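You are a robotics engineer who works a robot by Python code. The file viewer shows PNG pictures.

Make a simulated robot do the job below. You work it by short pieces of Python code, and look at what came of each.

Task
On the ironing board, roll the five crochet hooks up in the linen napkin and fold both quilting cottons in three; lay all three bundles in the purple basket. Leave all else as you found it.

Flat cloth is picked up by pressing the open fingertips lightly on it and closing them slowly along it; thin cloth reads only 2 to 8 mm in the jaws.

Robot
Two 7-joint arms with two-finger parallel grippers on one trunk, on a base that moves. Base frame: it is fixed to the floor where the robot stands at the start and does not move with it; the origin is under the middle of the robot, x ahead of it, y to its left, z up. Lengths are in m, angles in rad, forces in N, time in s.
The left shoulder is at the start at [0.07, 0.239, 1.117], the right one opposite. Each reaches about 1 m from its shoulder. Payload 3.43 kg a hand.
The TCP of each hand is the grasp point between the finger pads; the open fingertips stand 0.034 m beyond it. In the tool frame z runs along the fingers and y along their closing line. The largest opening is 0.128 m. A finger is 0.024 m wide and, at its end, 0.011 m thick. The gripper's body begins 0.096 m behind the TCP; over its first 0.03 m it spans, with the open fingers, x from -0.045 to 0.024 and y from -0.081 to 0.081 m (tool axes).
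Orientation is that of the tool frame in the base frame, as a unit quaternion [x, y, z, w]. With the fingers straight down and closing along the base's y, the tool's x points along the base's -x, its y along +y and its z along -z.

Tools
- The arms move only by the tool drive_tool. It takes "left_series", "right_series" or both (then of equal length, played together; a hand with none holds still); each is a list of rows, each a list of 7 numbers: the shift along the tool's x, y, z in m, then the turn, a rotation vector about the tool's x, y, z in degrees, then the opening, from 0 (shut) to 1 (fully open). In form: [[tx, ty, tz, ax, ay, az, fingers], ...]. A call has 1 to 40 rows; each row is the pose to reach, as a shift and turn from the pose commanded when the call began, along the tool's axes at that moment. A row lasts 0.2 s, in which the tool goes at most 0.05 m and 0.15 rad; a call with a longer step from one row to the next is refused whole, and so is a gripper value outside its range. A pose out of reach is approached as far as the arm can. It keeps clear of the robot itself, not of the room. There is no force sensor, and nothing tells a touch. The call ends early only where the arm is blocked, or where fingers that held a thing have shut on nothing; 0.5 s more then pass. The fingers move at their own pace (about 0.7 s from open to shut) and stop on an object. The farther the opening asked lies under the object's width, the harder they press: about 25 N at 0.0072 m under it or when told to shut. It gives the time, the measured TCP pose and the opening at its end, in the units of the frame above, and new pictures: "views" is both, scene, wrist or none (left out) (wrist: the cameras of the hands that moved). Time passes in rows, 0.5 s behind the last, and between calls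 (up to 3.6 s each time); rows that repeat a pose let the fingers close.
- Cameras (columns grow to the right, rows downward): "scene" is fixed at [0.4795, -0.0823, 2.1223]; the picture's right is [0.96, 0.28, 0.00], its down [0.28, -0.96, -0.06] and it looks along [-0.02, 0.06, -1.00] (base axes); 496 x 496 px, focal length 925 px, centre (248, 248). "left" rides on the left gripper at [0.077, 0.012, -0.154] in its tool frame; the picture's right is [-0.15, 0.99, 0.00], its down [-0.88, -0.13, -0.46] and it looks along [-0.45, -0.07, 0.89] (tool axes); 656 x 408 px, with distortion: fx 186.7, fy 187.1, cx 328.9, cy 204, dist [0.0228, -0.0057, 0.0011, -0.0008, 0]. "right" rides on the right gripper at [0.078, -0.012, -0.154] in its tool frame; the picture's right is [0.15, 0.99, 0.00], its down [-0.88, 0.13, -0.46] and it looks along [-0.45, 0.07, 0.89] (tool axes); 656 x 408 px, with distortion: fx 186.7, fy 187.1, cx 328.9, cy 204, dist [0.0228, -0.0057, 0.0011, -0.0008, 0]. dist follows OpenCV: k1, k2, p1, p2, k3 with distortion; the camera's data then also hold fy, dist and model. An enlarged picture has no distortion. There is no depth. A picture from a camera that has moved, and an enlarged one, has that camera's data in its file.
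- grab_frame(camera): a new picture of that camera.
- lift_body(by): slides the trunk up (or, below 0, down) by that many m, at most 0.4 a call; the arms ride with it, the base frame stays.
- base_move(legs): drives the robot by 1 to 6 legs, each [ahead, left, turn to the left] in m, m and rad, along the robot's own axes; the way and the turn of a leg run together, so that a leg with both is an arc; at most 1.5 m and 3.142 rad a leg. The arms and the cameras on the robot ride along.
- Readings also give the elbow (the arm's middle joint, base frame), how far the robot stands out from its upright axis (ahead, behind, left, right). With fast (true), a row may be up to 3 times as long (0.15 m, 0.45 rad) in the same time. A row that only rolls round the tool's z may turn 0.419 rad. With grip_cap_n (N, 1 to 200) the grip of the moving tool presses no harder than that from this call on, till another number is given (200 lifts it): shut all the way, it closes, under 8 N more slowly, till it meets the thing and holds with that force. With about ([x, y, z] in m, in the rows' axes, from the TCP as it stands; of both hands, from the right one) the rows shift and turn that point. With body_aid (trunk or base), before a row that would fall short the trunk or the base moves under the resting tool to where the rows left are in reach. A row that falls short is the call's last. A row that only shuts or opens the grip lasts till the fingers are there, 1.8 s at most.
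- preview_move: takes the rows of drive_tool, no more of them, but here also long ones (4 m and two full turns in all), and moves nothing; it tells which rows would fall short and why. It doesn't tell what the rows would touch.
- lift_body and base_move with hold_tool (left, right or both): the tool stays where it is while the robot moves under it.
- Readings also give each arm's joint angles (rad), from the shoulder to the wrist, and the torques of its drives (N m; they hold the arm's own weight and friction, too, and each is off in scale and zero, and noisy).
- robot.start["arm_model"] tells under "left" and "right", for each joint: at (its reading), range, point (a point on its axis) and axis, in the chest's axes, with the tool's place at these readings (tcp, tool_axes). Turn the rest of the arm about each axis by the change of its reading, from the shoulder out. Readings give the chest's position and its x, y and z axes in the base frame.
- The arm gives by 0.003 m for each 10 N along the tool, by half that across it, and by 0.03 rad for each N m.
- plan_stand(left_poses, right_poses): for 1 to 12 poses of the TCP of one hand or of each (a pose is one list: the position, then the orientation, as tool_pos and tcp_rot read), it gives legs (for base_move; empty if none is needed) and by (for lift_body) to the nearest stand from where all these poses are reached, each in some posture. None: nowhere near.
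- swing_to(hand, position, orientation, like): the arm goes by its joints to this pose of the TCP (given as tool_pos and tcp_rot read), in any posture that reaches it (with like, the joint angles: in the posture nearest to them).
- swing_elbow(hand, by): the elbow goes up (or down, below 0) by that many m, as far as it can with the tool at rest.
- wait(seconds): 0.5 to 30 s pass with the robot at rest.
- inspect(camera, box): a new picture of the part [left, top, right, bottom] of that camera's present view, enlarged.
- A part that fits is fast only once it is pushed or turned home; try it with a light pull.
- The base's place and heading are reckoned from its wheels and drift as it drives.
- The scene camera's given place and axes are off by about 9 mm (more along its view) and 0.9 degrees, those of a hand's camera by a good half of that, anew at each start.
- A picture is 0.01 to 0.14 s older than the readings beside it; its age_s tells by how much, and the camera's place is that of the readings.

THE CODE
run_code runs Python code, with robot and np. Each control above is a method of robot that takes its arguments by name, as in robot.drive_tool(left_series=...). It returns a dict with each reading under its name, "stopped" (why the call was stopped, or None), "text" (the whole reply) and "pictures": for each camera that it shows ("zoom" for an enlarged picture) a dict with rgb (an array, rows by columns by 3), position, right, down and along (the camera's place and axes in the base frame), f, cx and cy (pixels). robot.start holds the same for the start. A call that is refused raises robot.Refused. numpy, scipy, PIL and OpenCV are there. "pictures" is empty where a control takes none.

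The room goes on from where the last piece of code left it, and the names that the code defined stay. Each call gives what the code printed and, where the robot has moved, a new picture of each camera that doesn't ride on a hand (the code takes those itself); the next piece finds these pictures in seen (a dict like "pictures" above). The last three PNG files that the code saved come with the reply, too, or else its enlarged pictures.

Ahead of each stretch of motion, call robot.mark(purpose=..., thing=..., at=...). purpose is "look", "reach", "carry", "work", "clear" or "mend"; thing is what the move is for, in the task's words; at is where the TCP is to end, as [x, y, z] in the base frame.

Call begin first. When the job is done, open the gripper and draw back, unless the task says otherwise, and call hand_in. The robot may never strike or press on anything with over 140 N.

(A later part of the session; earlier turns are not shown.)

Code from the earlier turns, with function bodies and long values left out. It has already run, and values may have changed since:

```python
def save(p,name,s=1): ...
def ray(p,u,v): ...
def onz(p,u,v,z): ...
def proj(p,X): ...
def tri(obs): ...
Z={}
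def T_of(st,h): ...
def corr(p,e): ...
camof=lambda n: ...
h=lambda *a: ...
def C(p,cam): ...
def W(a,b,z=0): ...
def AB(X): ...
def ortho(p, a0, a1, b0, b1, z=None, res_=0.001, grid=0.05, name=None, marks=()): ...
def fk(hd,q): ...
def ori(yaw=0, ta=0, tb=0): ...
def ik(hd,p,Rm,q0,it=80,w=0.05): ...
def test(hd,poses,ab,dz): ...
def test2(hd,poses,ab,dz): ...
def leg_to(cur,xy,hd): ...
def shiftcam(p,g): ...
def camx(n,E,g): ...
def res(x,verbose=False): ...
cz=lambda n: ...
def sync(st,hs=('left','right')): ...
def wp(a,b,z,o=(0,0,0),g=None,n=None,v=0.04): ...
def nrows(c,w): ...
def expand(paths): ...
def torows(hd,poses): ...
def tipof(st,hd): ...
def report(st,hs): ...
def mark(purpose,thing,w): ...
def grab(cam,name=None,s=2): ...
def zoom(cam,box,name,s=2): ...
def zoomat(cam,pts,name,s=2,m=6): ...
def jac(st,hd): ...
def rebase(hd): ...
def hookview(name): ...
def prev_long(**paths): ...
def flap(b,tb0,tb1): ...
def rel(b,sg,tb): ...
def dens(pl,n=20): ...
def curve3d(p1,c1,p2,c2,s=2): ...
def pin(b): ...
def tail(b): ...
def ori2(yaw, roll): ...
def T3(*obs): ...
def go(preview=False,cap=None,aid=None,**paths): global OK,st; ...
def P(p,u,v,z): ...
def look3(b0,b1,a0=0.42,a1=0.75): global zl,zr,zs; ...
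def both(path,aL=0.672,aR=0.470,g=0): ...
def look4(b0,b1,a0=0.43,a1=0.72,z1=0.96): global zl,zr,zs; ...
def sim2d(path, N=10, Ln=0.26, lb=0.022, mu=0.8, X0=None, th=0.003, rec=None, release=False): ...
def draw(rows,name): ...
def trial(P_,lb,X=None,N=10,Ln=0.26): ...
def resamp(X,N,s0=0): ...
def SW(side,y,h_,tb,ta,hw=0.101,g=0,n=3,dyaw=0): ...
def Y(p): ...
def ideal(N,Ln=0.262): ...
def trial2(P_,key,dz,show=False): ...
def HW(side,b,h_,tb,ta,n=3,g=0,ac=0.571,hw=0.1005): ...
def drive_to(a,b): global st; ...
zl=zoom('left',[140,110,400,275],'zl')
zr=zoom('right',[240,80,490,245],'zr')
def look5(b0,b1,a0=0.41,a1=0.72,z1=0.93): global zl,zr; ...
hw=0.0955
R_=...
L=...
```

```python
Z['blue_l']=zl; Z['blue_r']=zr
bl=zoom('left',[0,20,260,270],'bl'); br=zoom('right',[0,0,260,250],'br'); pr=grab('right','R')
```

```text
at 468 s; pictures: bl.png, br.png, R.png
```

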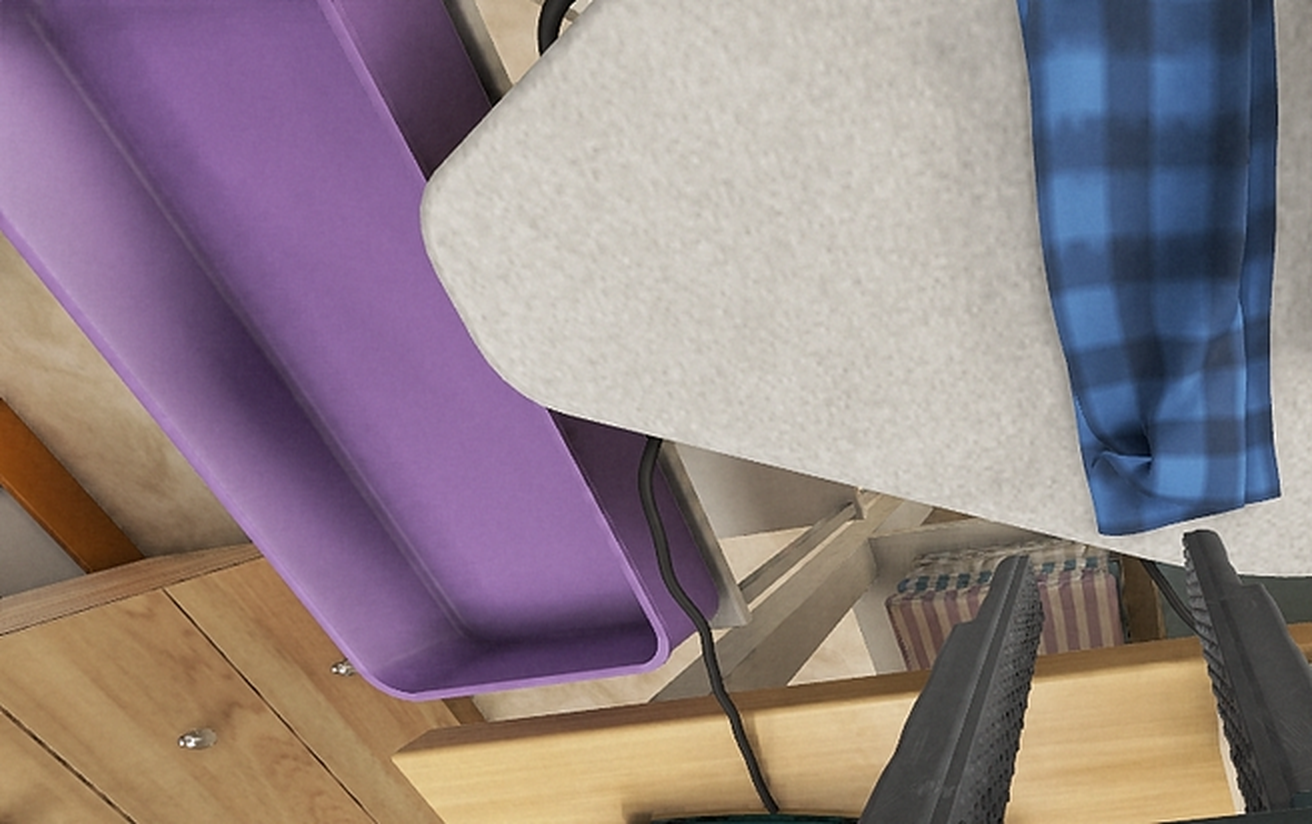

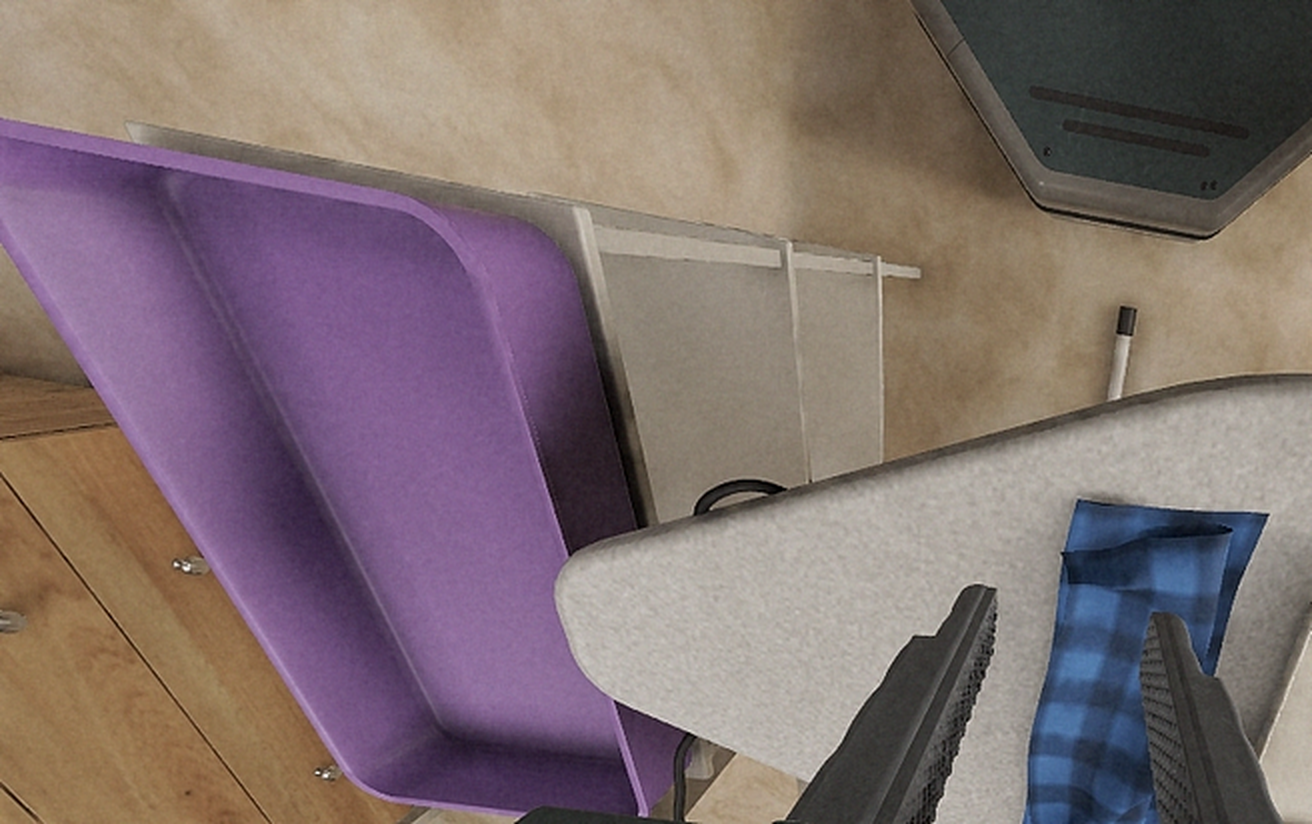

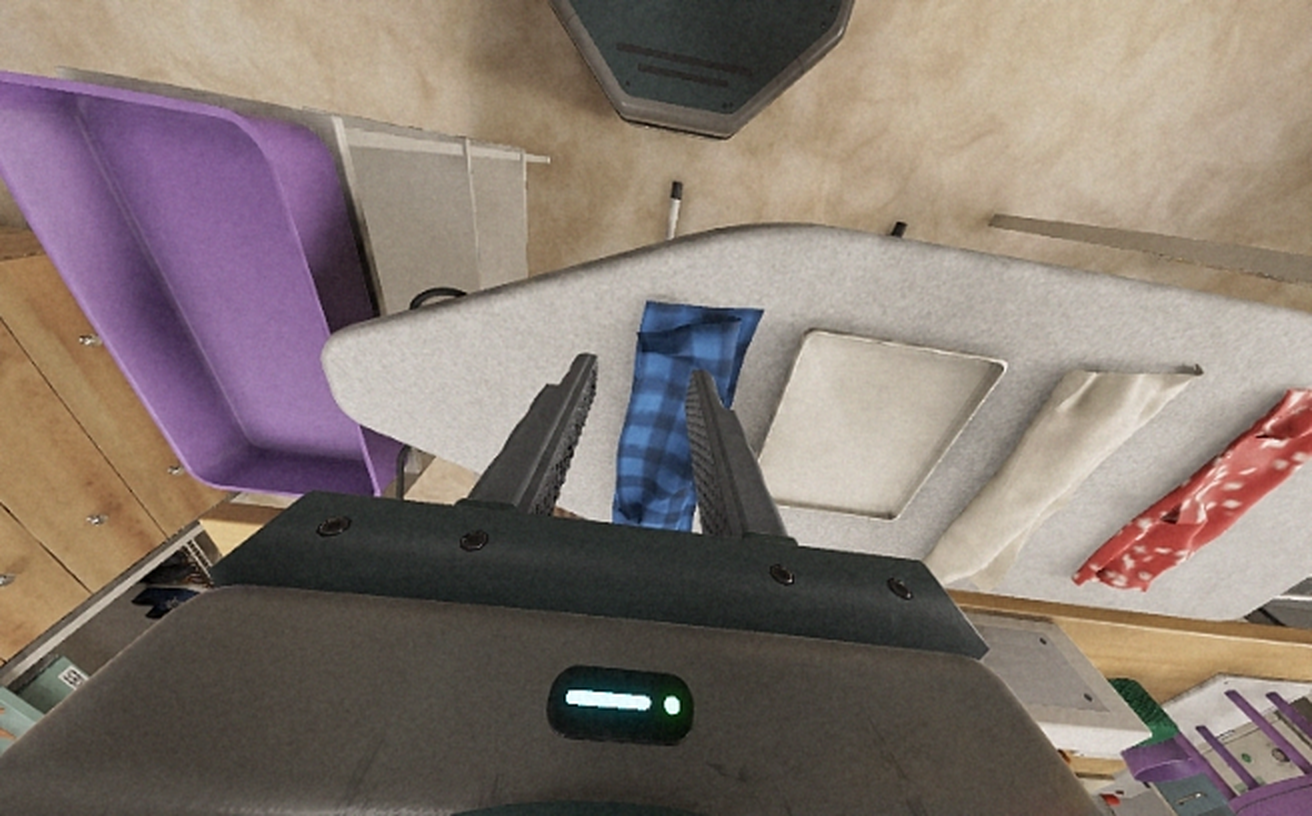

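```python
r1=C(Z['r1_basket'],'right')
print('far rim (outer)'); curve3d(bl,[(440,697),(520,688),(580,680)],br,[(375,802),(420,806),(545,812),(640,818)])
print('FRc',T3((bl,385,690),(br,355,787)),T3((bl,385,690),(br,355,787),(r1,270,727)))
print('FLc',T3((bl,665,662),(r1,568,760)))
print('floor FR',T3((bl,470,638),(br,443,735)),T3((bl,470,638),(br,443,735),(r1,368,685)))
print('floor NR',T3((br,170,175),(r1,108,70)))
print('NLc',T3((br,445,222),(r1,358,82)))
print('shelf NL',T3((br,590,208),(r1,520,112)),'FL',T3((bl,748,622),(r1,652,733)))
for z in (0.84,0.86,0.88,0.90):
    print(z,'near rim',P(br,0,118,z),P(br,380,188,z),'left rim',P(br,505,330,z),P(bl,360,45,z),P(bl,640,580,z),'right rim',P(br,0,245,z),P(bl,10,230,z),P(bl,340,660,z))
```

```text
far rim (outer)
[ 0.7738 -0.6459  0.8278] [0.0, 0.0]
[ 0.7797 -0.5973  0.8186] [0.0005, 0.0005]
[ 0.7839 -0.5615  0.8109] [0.0003, 0.0003]
FRc (array([ 0.7659, -0.69  ,  0.8223]), [0.0011, 0.0011]) (array([ 0.7676, -0.6884,  0.8224]), [0.0021, 0.003, 0.0045])
FLc (array([ 0.7759, -0.4865,  0.815 ]), [0.0026, 0.0026])
floor FR (array([ 0.7579, -0.6746,  0.7654]), [0.0008, 0.0008]) (array([ 0.7592, -0.6737,  0.7655]), [0.0019, 0.0016, 0.0031])
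floor NR (array([ 0.3823, -0.684 ,  0.7489]), [0.0011, 0.0011])
NLc (array([ 0.3783, -0.4808,  0.818 ]), [0.001, 0.001])
shelf NL (array([ 0.3638, -0.4688,  0.7356]), [0.0019, 0.0019]) FL (array([ 0.7801, -0.4608,  0.7579]), [0.0014, 0.0014])
0.84 near rim [ 0.3673 -0.6291  0.84  ] [ 0.3684 -0.4829  0.84  ] left rim [ 0.4169 -0.4486  0.84  ] [ 0.46   -0.4495  0.84  ] [ 0.7078 -0.4541  0.84  ] right rim [ 0.416  -0.6639  0.84  ] [ 0.4944 -0.6593  0.84  ] [ 0.7316 -0.6742  0.84  ]
0.86 near rim [ 0.3668 -0.6011  0.86  ] [ 0.3678 -0.4638  0.86  ] left rim [ 0.4134 -0.4316  0.86  ] [ 0.4684 -0.4318  0.86  ] [ 0.7013 -0.4362  0.86  ] right rim [ 0.4125 -0.6338  0.86  ] [ 0.5007 -0.6291  0.86  ] [ 0.7237 -0.6431  0.86  ]
0.88 near rim [ 0.3663 -0.5731  0.88  ] [ 0.3672 -0.4447  0.88  ] left rim [ 0.4098 -0.4145  0.88  ] [ 0.4767 -0.4141  0.88  ] [ 0.6949 -0.4182  0.88  ] right rim [ 0.409  -0.6036  0.88  ] [ 0.507  -0.5988  0.88  ] [ 0.7159 -0.6119  0.88  ]
0.9 near rim [ 0.3658 -0.5451  0.9   ] [ 0.3666 -0.4256  0.9   ] left rim [ 0.4063 -0.3975  0.9   ] [ 0.4851 -0.3964  0.9   ] [ 0.6884 -0.4002  0.9   ] right rim [ 0.4055 -0.5735  0.9   ] [ 0.5133 -0.5685  0.9   ] [ 0.708  -0.5808  0.9   ]
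at 468 s; pictures: none, as the robot has not moved
```

```python
mark('reach','linen napkin roll',wp(0.715,0.23,0.88,(0,0,0)))
drive_to(0.0,0.18)
L=[wp(0.72,0.228,0.955,(0,0,0),g=0.095)]
R_=[wp(0.425,0.228,0.945,(0,15,0),g=0.095)]
go(left=L,right=R_)
zl=zoomat('left',[(0.64,0.17,0.88),(0.64,0.30,0.88),(0.75,0.17,0.88),(0.75,0.30,0.88)],'zl',m=2)
zr=zoomat('right',[(0.42,0.17,0.88),(0.42,0.30,0.88),(0.52,0.17,0.9),(0.52,0.30,0.9)],'zr',m=2)
zs=zoomat('scene',[(0.46,0.19,0.88),(0.46,0.29,0.88),(0.72,0.19,0.88),(0.72,0.29,0.88)],'zs',m=6)
```

```text
[ 0.001  0.339 -0.004] None [-0.0045  0.1765  0.    ] -0.363 [0.68   0.1653 0.9895] [0.4544 0.1668 0.9898] 0.0486 0.0496 470.3
left tip [0.72   0.2253 0.9553] err [ 0.0563 -2.7834  0.3   ] mm rot [ 0.2  0.1 -0.2] gap 0.0948 
   q [1.834, 0.211, -1.759, 1.138, 1.854, -1.564, 0.902] tau [29.72, 0.25, 5.65, -0.37, 0.03, 0.11, 0.11]
right tip [0.425  0.2258 0.9452] err [-0.0173 -2.1664  0.1585] mm rot [ 0.  -0.1 -0. ] gap 0.0946 
   q [1.88, 0.117, -1.569, 2.194, -1.536, 1.55, -1.066] tau [23.21, 1.16, 10.51, -3.52, -0.13, 0.43, 0.09]
stopped None clock 471.5 chest z 1.1173
at 471 s; pictures: scene, zl.png, zr.png, zs.png
```

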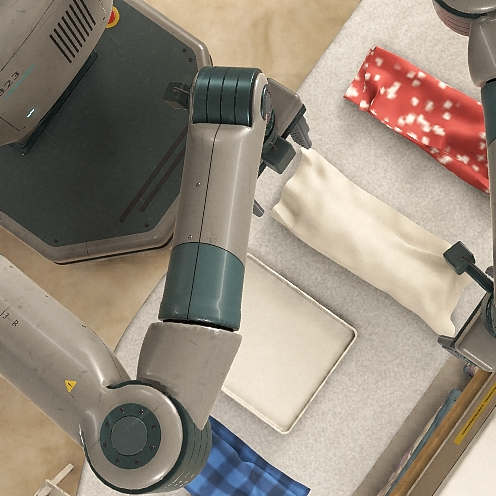

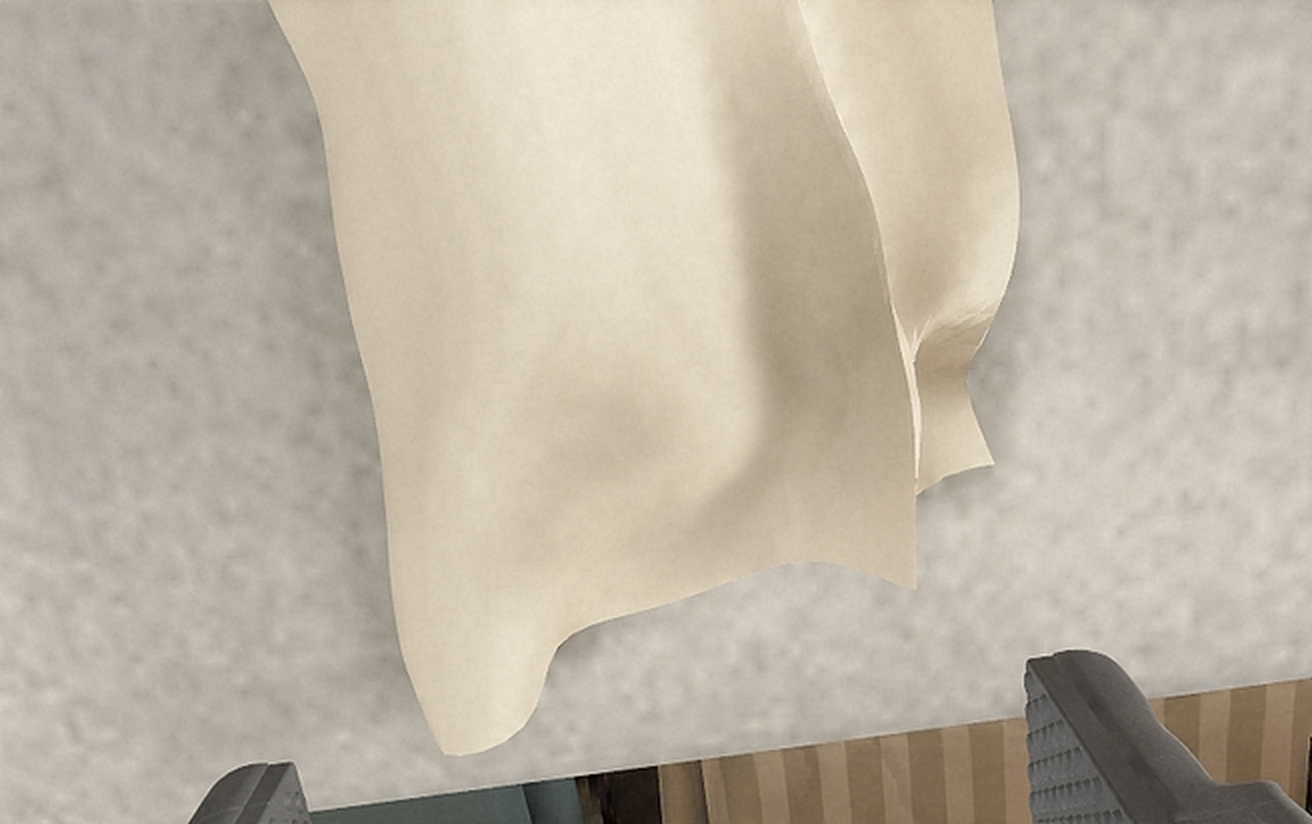

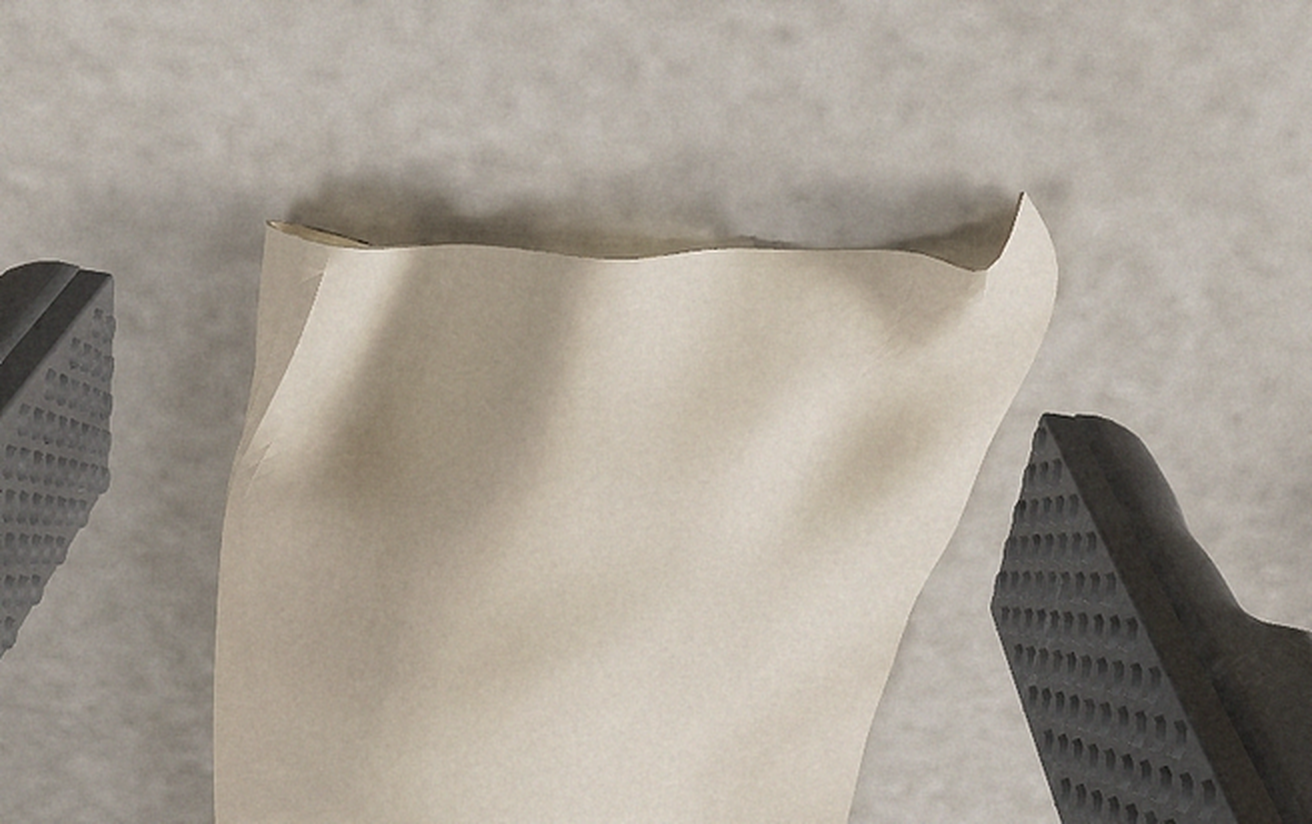

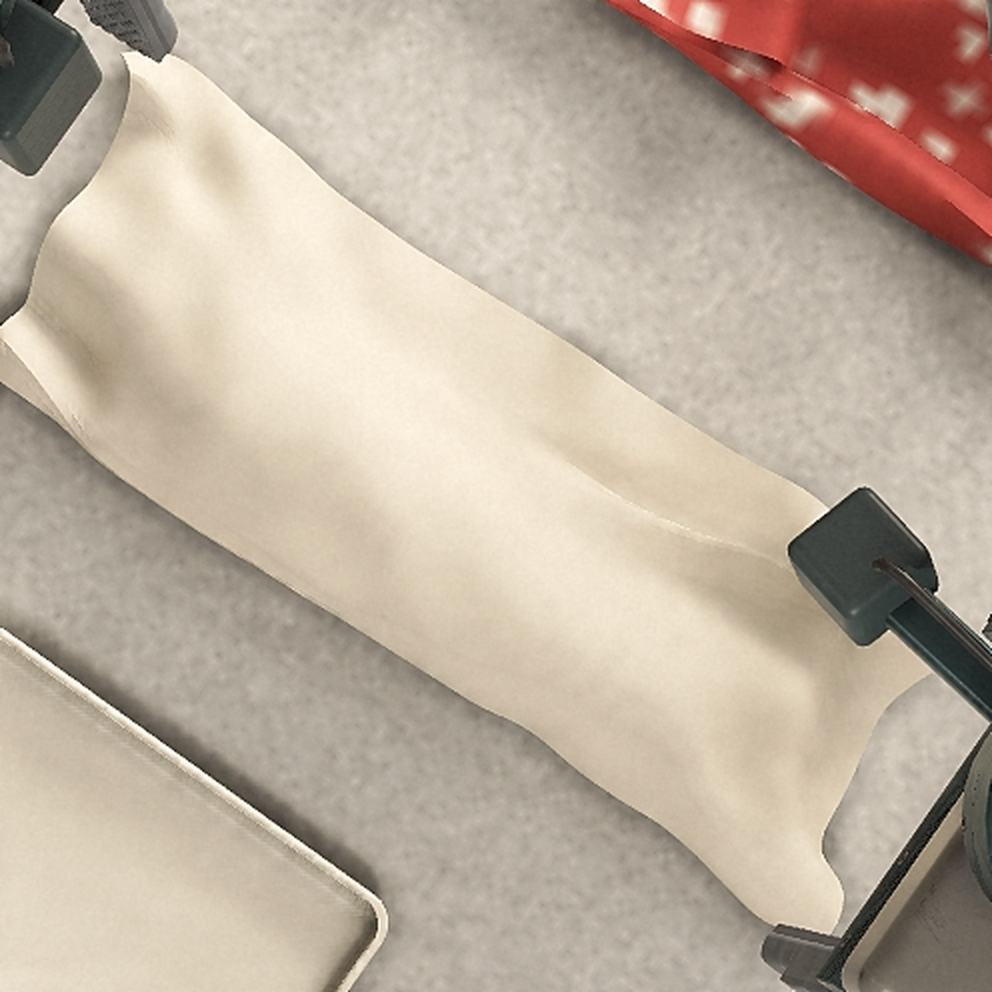

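```python
print('near: -b fold',P(zr,267,221,0.89),' shadow end',P(zr,780,243,0.879),' corner',T3((zr,1024,192),(zs,122,55)),' pleat',T3((zr,327,256),(zs,22,315)))
curve3d(zr,[(460,244),(620,259),(740,248),(900,252),(975,270)],zs,[(22,315),(35,265),(58,215),(88,182),(112,145),(128,95),(122,55)])
print('far')
for nm,u,v in [('-b tip',450,755),('a',560,645),('b',790,562),('ridge tip',915,588),('corner',993,463),('bump',745,450),('-b side',385,500),('ridge',912,360),('tail',1018,220)]:
    print(nm,[P(zl,u,v,z) for z in (0.88,0.895,0.91)])
print(T3((zl,450,755),(zs,833,935)),T3((zl,560,645),(zs,823,850)),T3((zl,790,562),(zs,880,712)))
pr=grab('right'); print('tray corner', P(zs,383,925,0.886))
print(Z.keys())
```

```text
near: -b fold [0.439  0.1847 0.89  ]  shadow end [0.4378 0.2512 0.879 ]  corner (array([0.4276, 0.2828, 0.8738]), [0.0004, 0.0004])  pleat (array([0.4465, 0.1974, 0.8879]), [0.0055, 0.0055])
[0.4461 0.2087 0.8778] [0.0001, 0.0001]
[0.4403 0.2303 0.8847] [0.0001, 0.0001]
[0.4411 0.2465 0.8764] [0.0001, 0.0001]
[0.4379 0.2677 0.8765] [0.0001, 0.0001]
[0.433  0.2761 0.8862] [0.0, 0.0]
far
-b tip [array([0.7405, 0.1833, 0.88  ]), array([0.7346, 0.1863, 0.895 ]), array([0.7287, 0.1894, 0.91  ])]
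a [array([0.7229, 0.2069, 0.88  ]), array([0.718 , 0.2086, 0.895 ]), array([0.7131, 0.2103, 0.91  ])]
b [array([0.7141, 0.2488, 0.88  ]), array([0.7097, 0.2481, 0.895 ]), array([0.7054, 0.2473, 0.91  ])]
ridge tip [array([0.722 , 0.2697, 0.88  ]), array([0.7171, 0.2678, 0.895 ]), array([0.7123, 0.2659, 0.91  ])]
corner [array([0.7025, 0.2842, 0.88  ]), array([0.6988, 0.2814, 0.895 ]), array([0.6951, 0.2786, 0.91  ])]
bump [array([0.6941, 0.2435, 0.88  ]), array([0.6909, 0.243 , 0.895 ]), array([0.6876, 0.2426, 0.91  ])]
-b side [array([0.6931, 0.1822, 0.88  ]), array([0.69  , 0.1853, 0.895 ]), array([0.6868, 0.1884, 0.91  ])]
ridge [array([0.6839, 0.272 , 0.88  ]), array([0.6813, 0.27  , 0.895 ]), array([0.6786, 0.2679, 0.91  ])]
tail [array([0.6654, 0.2899, 0.88  ]), array([0.6639, 0.2868, 0.895 ]), array([0.6623, 0.2837, 0.91  ])]
(array([0.7346, 0.189 , 0.9014]), [0.0028, 0.0028]) (array([0.7218, 0.2089, 0.8886]), [0.002, 0.002]) (array([0.7127, 0.2499, 0.8898]), [0.0021, 0.0021])
tray corner [0.6337 0.1197 0.886 ]
dict_keys(['s_tray', 's_red', 's_blue', 'l_red', 'r_blue', 'r_basket', 'l_tips', 'r_tips', 'l_tray', 'r_nap', 'l_nap', 's_nap', 'S', 'L', 'R', 'l_desk', 'r_desk', 'l_back', 'r1_tray', 'r1_basket', 'l1_nap', 'l1_red', 'r1_nap', 'r1_fan', 'r2', 'r3', 'l3', 'r4', 's3', 's2', 'l2', 's_now', 'r_now', 'l_now', 'zl', 'zr', 'zs1', 'zs2', 'zl1', 'zl2', 'zs', 'zr2', 'lay_l', 'lay_r', 'red_l', 'red_r', 'blue_l', 'blue_r', 'bl', 'br'])
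at 471 s; pictures: none, as the robot has not moved
```

```python
aL,aR=0.706,0.446; oL=(0,0,0); oR=(0,4,0)
L=[wp(aL,0.216,0.905,oL,g=0.088,n=3),wp(aL,0.216,0.8795,oL,g=0.088,n=3),wp(aL,0.240,0.8800,oL,g=0.0,n=11),wp(aL,0.240,0.8800,oL,g=0.0,n=1)]
R_=[wp(aR,0.217,0.905,oR,g=0.088,n=3),wp(aR,0.217,0.8803,oR,g=0.088,n=3),wp(aR,0.240,0.8808,oR,g=0.0,n=11),wp(aR,0.240,0.8808,oR,g=0.0,n=1)]
mark('reach','linen napkin roll',L[-1])
go(left=L,right=R_,cap=200)
look3(0.16,0.31)
```

```text
left tip [0.7057 0.2355 0.8816] err [-0.288  -4.3276  1.6   ] mm rot [-0.3  0.1 -0.3] gap 0.0034 
   q [1.766, 0.271, -1.819, 1.274, 1.808, -1.435, 0.963] tau [26.37, 0.44, 4.96, 0.3, -0.37, -0.3, 0.04]
right tip [0.4461 0.237  0.8815] err [ 0.0782 -2.9703  0.6828] mm rot [ 0.   0.  -0.1] gap 0.0028 
   q [1.733, 0.133, -1.632, 2.021, -1.513, 1.489, -1.262] tau [23.29, -0.58, 10.89, -3.04, 0.01, -0.13, 0.15]
stopped None clock 475.4 chest z 1.1164
at 476 s; pictures: scene, zl.png, zr.png, zs.png
```

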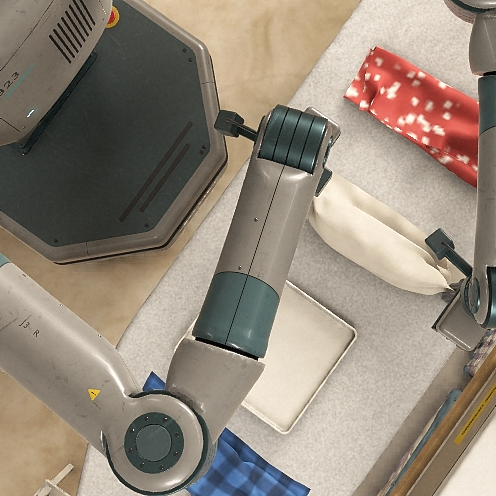

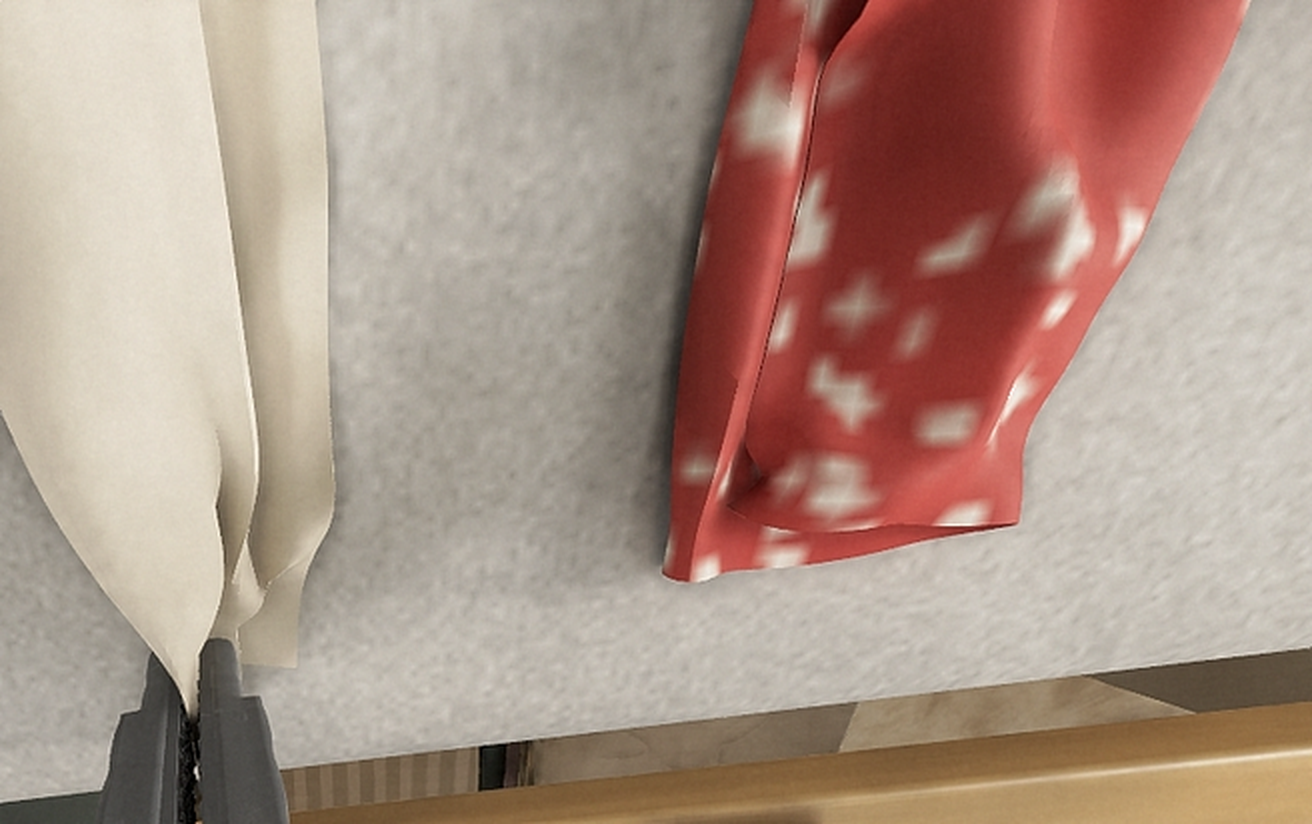

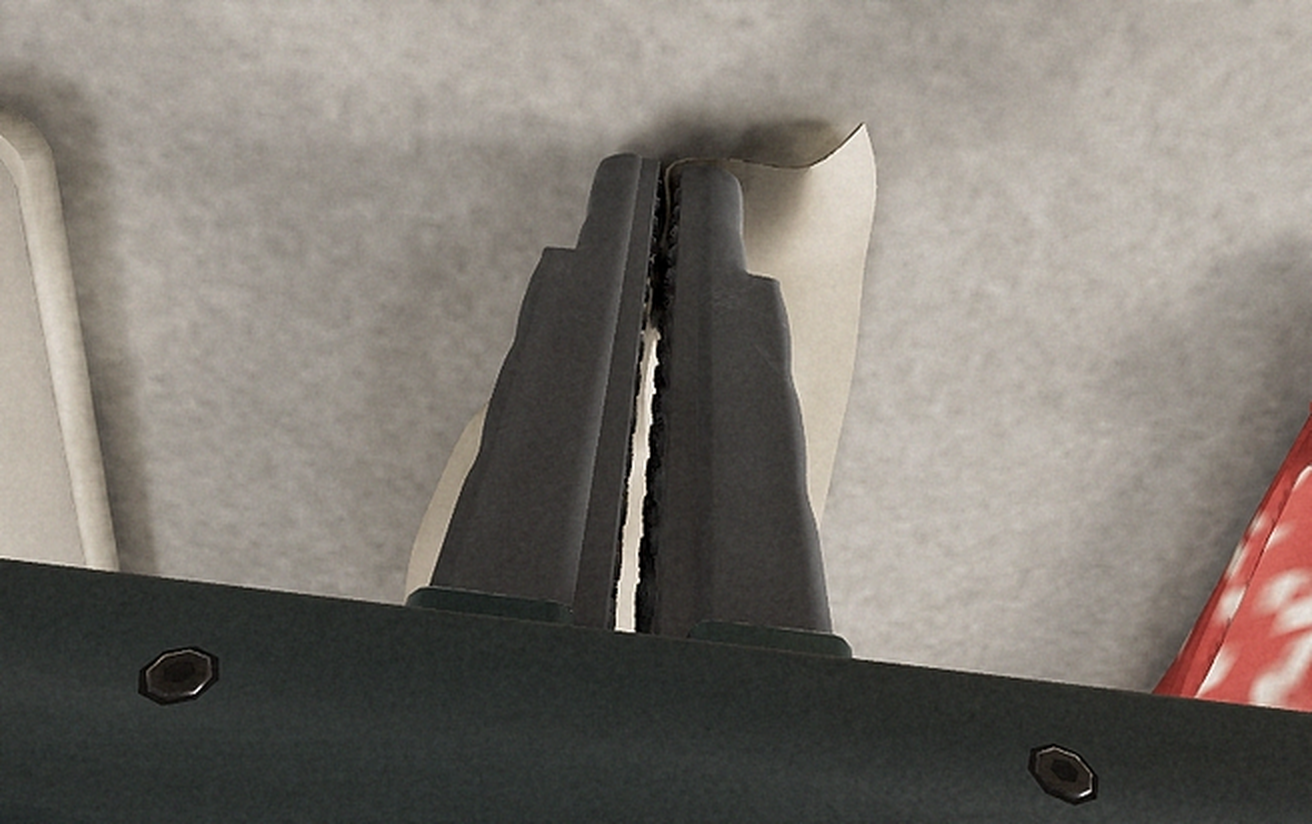

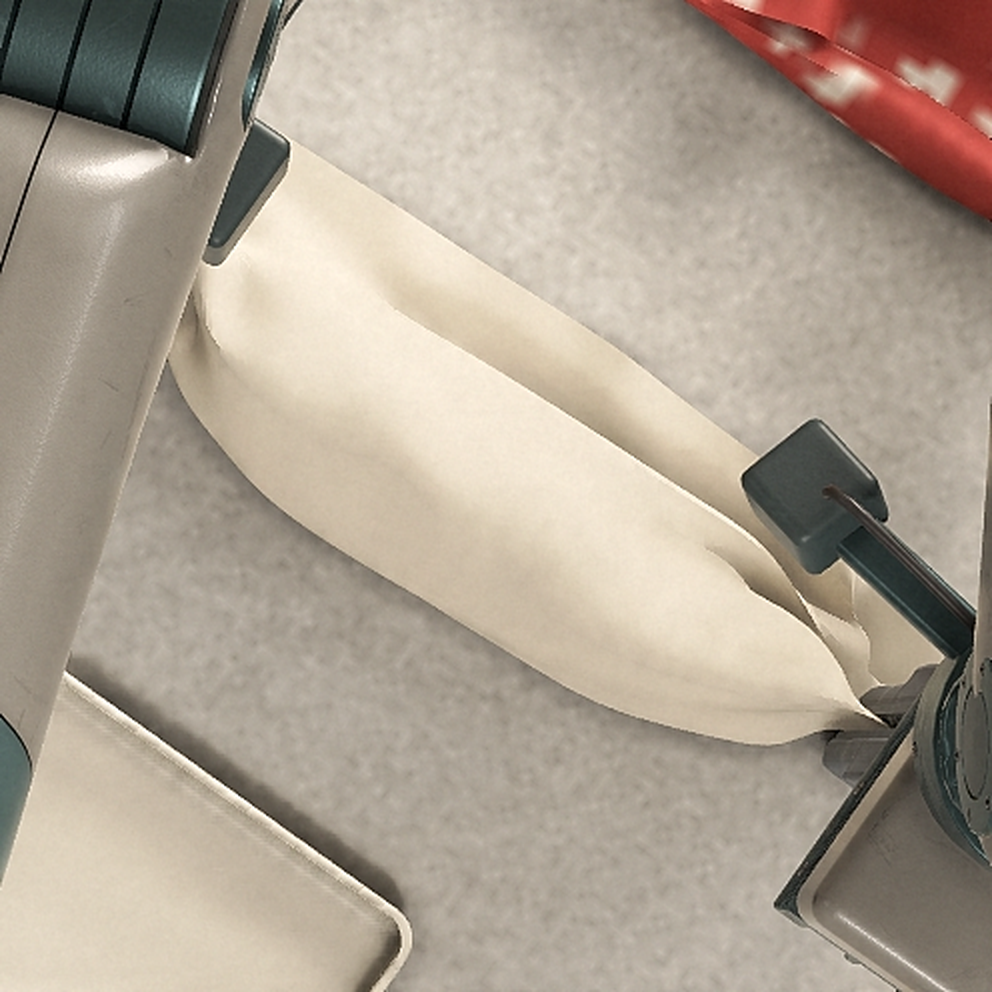

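```python
L=[wp(aL-0.004,0.236,0.916,oL,g=0,n=6)]
R_=[wp(aR+0.004,0.236,0.916,oR,g=0,n=6)]
mark('work','linen napkin roll',L[-1])
go(left=L,right=R_)
def look6(b0,b1):
    global zl,zr,zs
    zl=zoomat('left',[(0.56,b0,0.88),(0.56,b1,0.88),(0.73,b0,0.88),(0.73,b1,0.88)],'zl',m=2)
    zr=zoomat('right',[(0.42,b0,0.88),(0.42,b1,0.88),(0.62,b0,0.88),(0.62,b1,0.88)],'zr',m=2)
    zs=zoomat('scene',[(0.46,b0+.02,0.88),(0.46,b1-.02,0.88),(0.72,b0+.02,0.88),(0.72,b1-.02,0.88)],'zs',m=6)
look6(0.17,0.31)
```

```text
left tip [0.7021 0.2342 0.9159] err [ 0.0566 -1.687  -0.1   ] mm rot [-0.2 -0.1 -0.2] gap 0.0032 
   q [1.805, 0.272, -1.789, 1.278, 1.829, -1.487, 0.97] tau [28.98, -0.44, 6.36, -0.58, 0.15, 0.04, 0.03]
right tip [0.4501 0.2339 0.9162] err [ 0.1426 -2.1532  0.1828] mm rot [ 0.1  0.  -0.1] gap 0.0028 
   q [1.778, 0.148, -1.581, 2.007, -1.447, 1.522, -1.29] tau [24.79, 1.15, 11.65, -3.14, 0.13, 0.32, 0.03]
stopped None clock 478.0 chest z 1.1164
at 483 s; pictures: scene, zl.png, zr.png, zs.png
```

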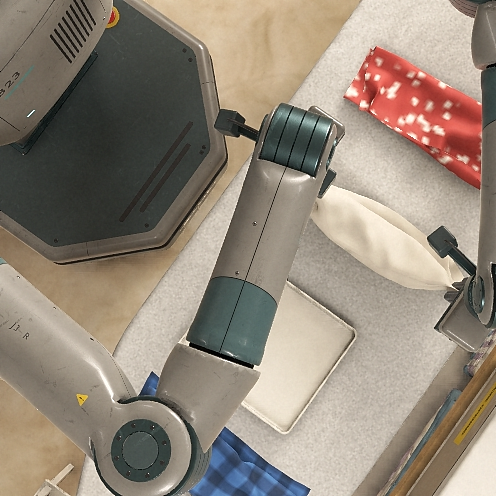

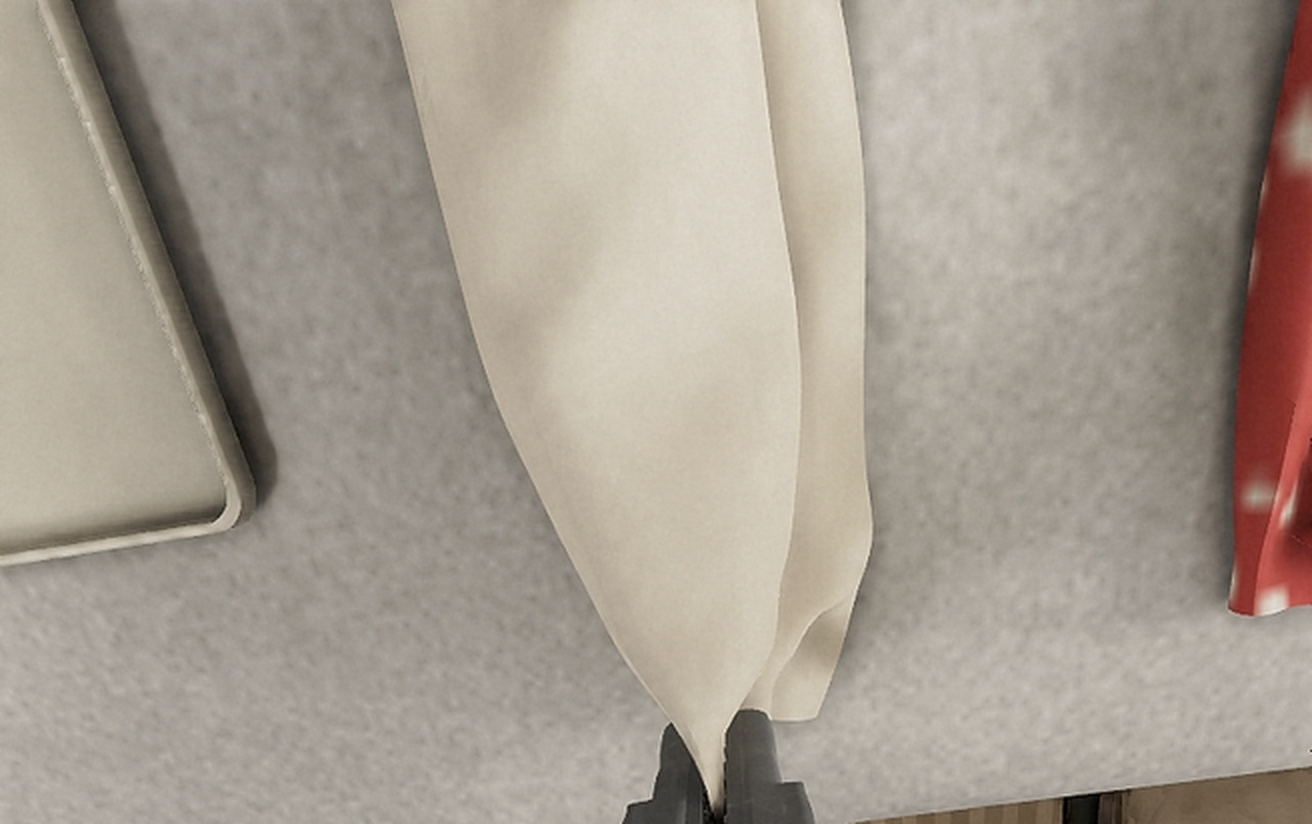

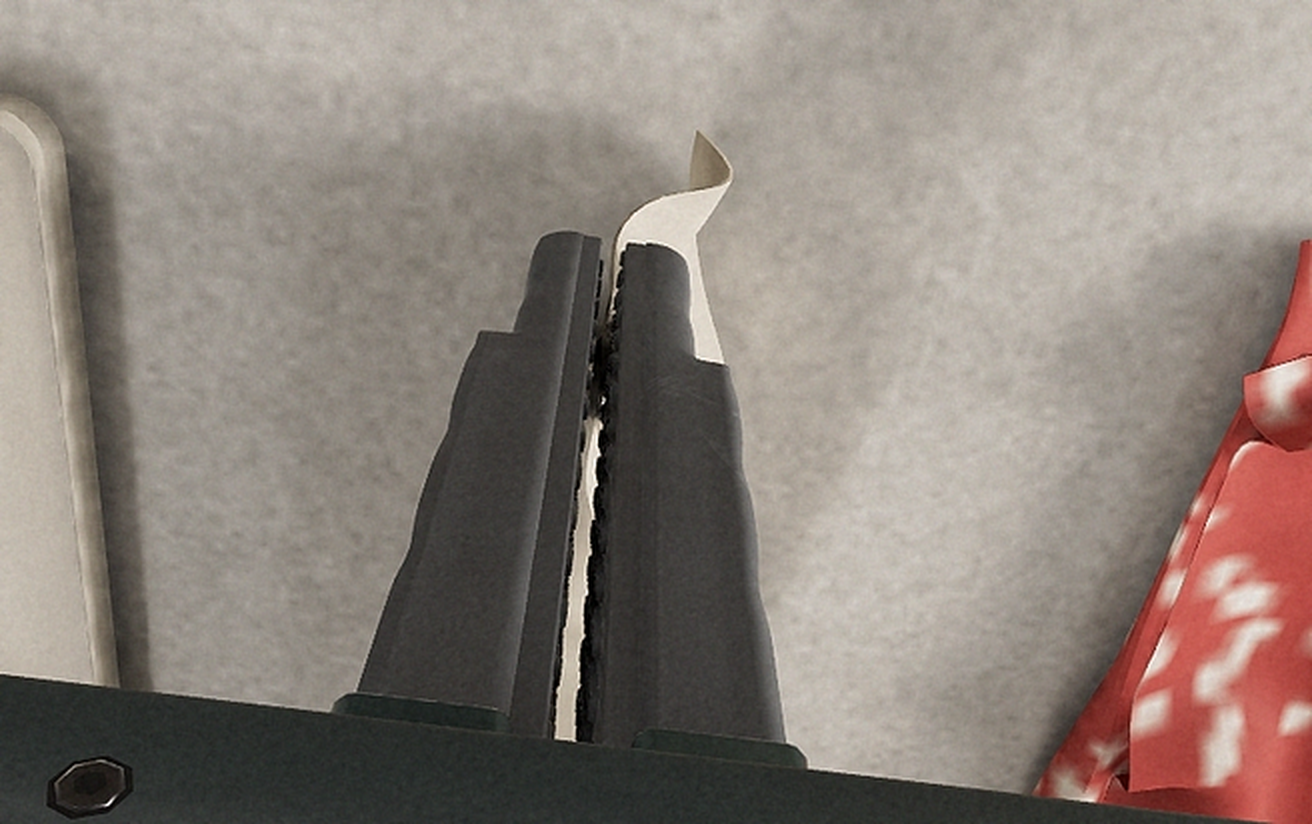

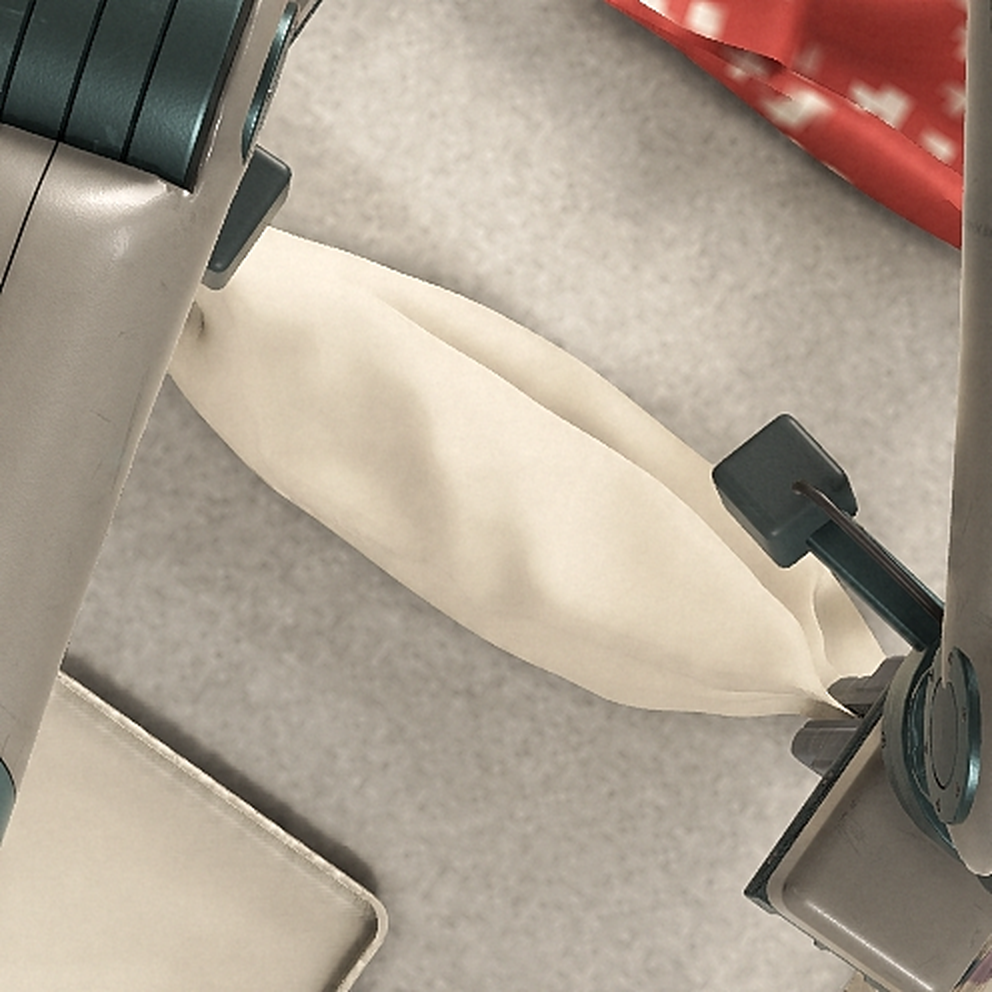

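```python
L=[wp(aL-0.002,0.236,0.952,oL,g=0,n=6)]
R_=[wp(aR+0.002,0.236,0.952,oR,g=0,n=6)]
go(left=L,right=R_)
zl=zoomat('left',[(0.52,0.16,0.88),(0.52,0.32,0.88),(0.73,0.16,0.95),(0.73,0.32,0.95)],'zl',m=2)
zr=zoomat('right',[(0.42,0.16,0.88),(0.42,0.32,0.88),(0.66,0.16,0.88),(0.66,0.32,0.88)],'zr',m=2)
zs=zoomat('scene',[(0.46,0.19,0.88),(0.46,0.29,0.88),(0.72,0.19,0.88),(0.72,0.29,0.88)],'zs',m=6)
```

```text
left tip [0.7045 0.2336 0.9522] err [ 0.4192 -2.3021  0.2   ] mm rot [-0.2 -0.1 -0.2] gap 0.0032 
   q [1.85, 0.26, -1.778, 1.239, 1.868, -1.531, 0.948] tau [28.71, -1.21, 6.25, -0.64, 0.1, 0.12, 0.16]
right tip [0.4487 0.233  0.952 ] err [ 0.7823 -3.0858 -0.0172] mm rot [ 0.1  0.  -0.1] gap 0.0028 
   q [1.824, 0.154, -1.534, 1.991, -1.382, 1.555, -1.304] tau [24.27, 0.73, 11.66, -3.5, 0.17, 0.28, 0.08]
stopped None clock 489.4 chest z 1.1175
at 490 s; pictures: scene, zl.png, zr.png, zs.png
```

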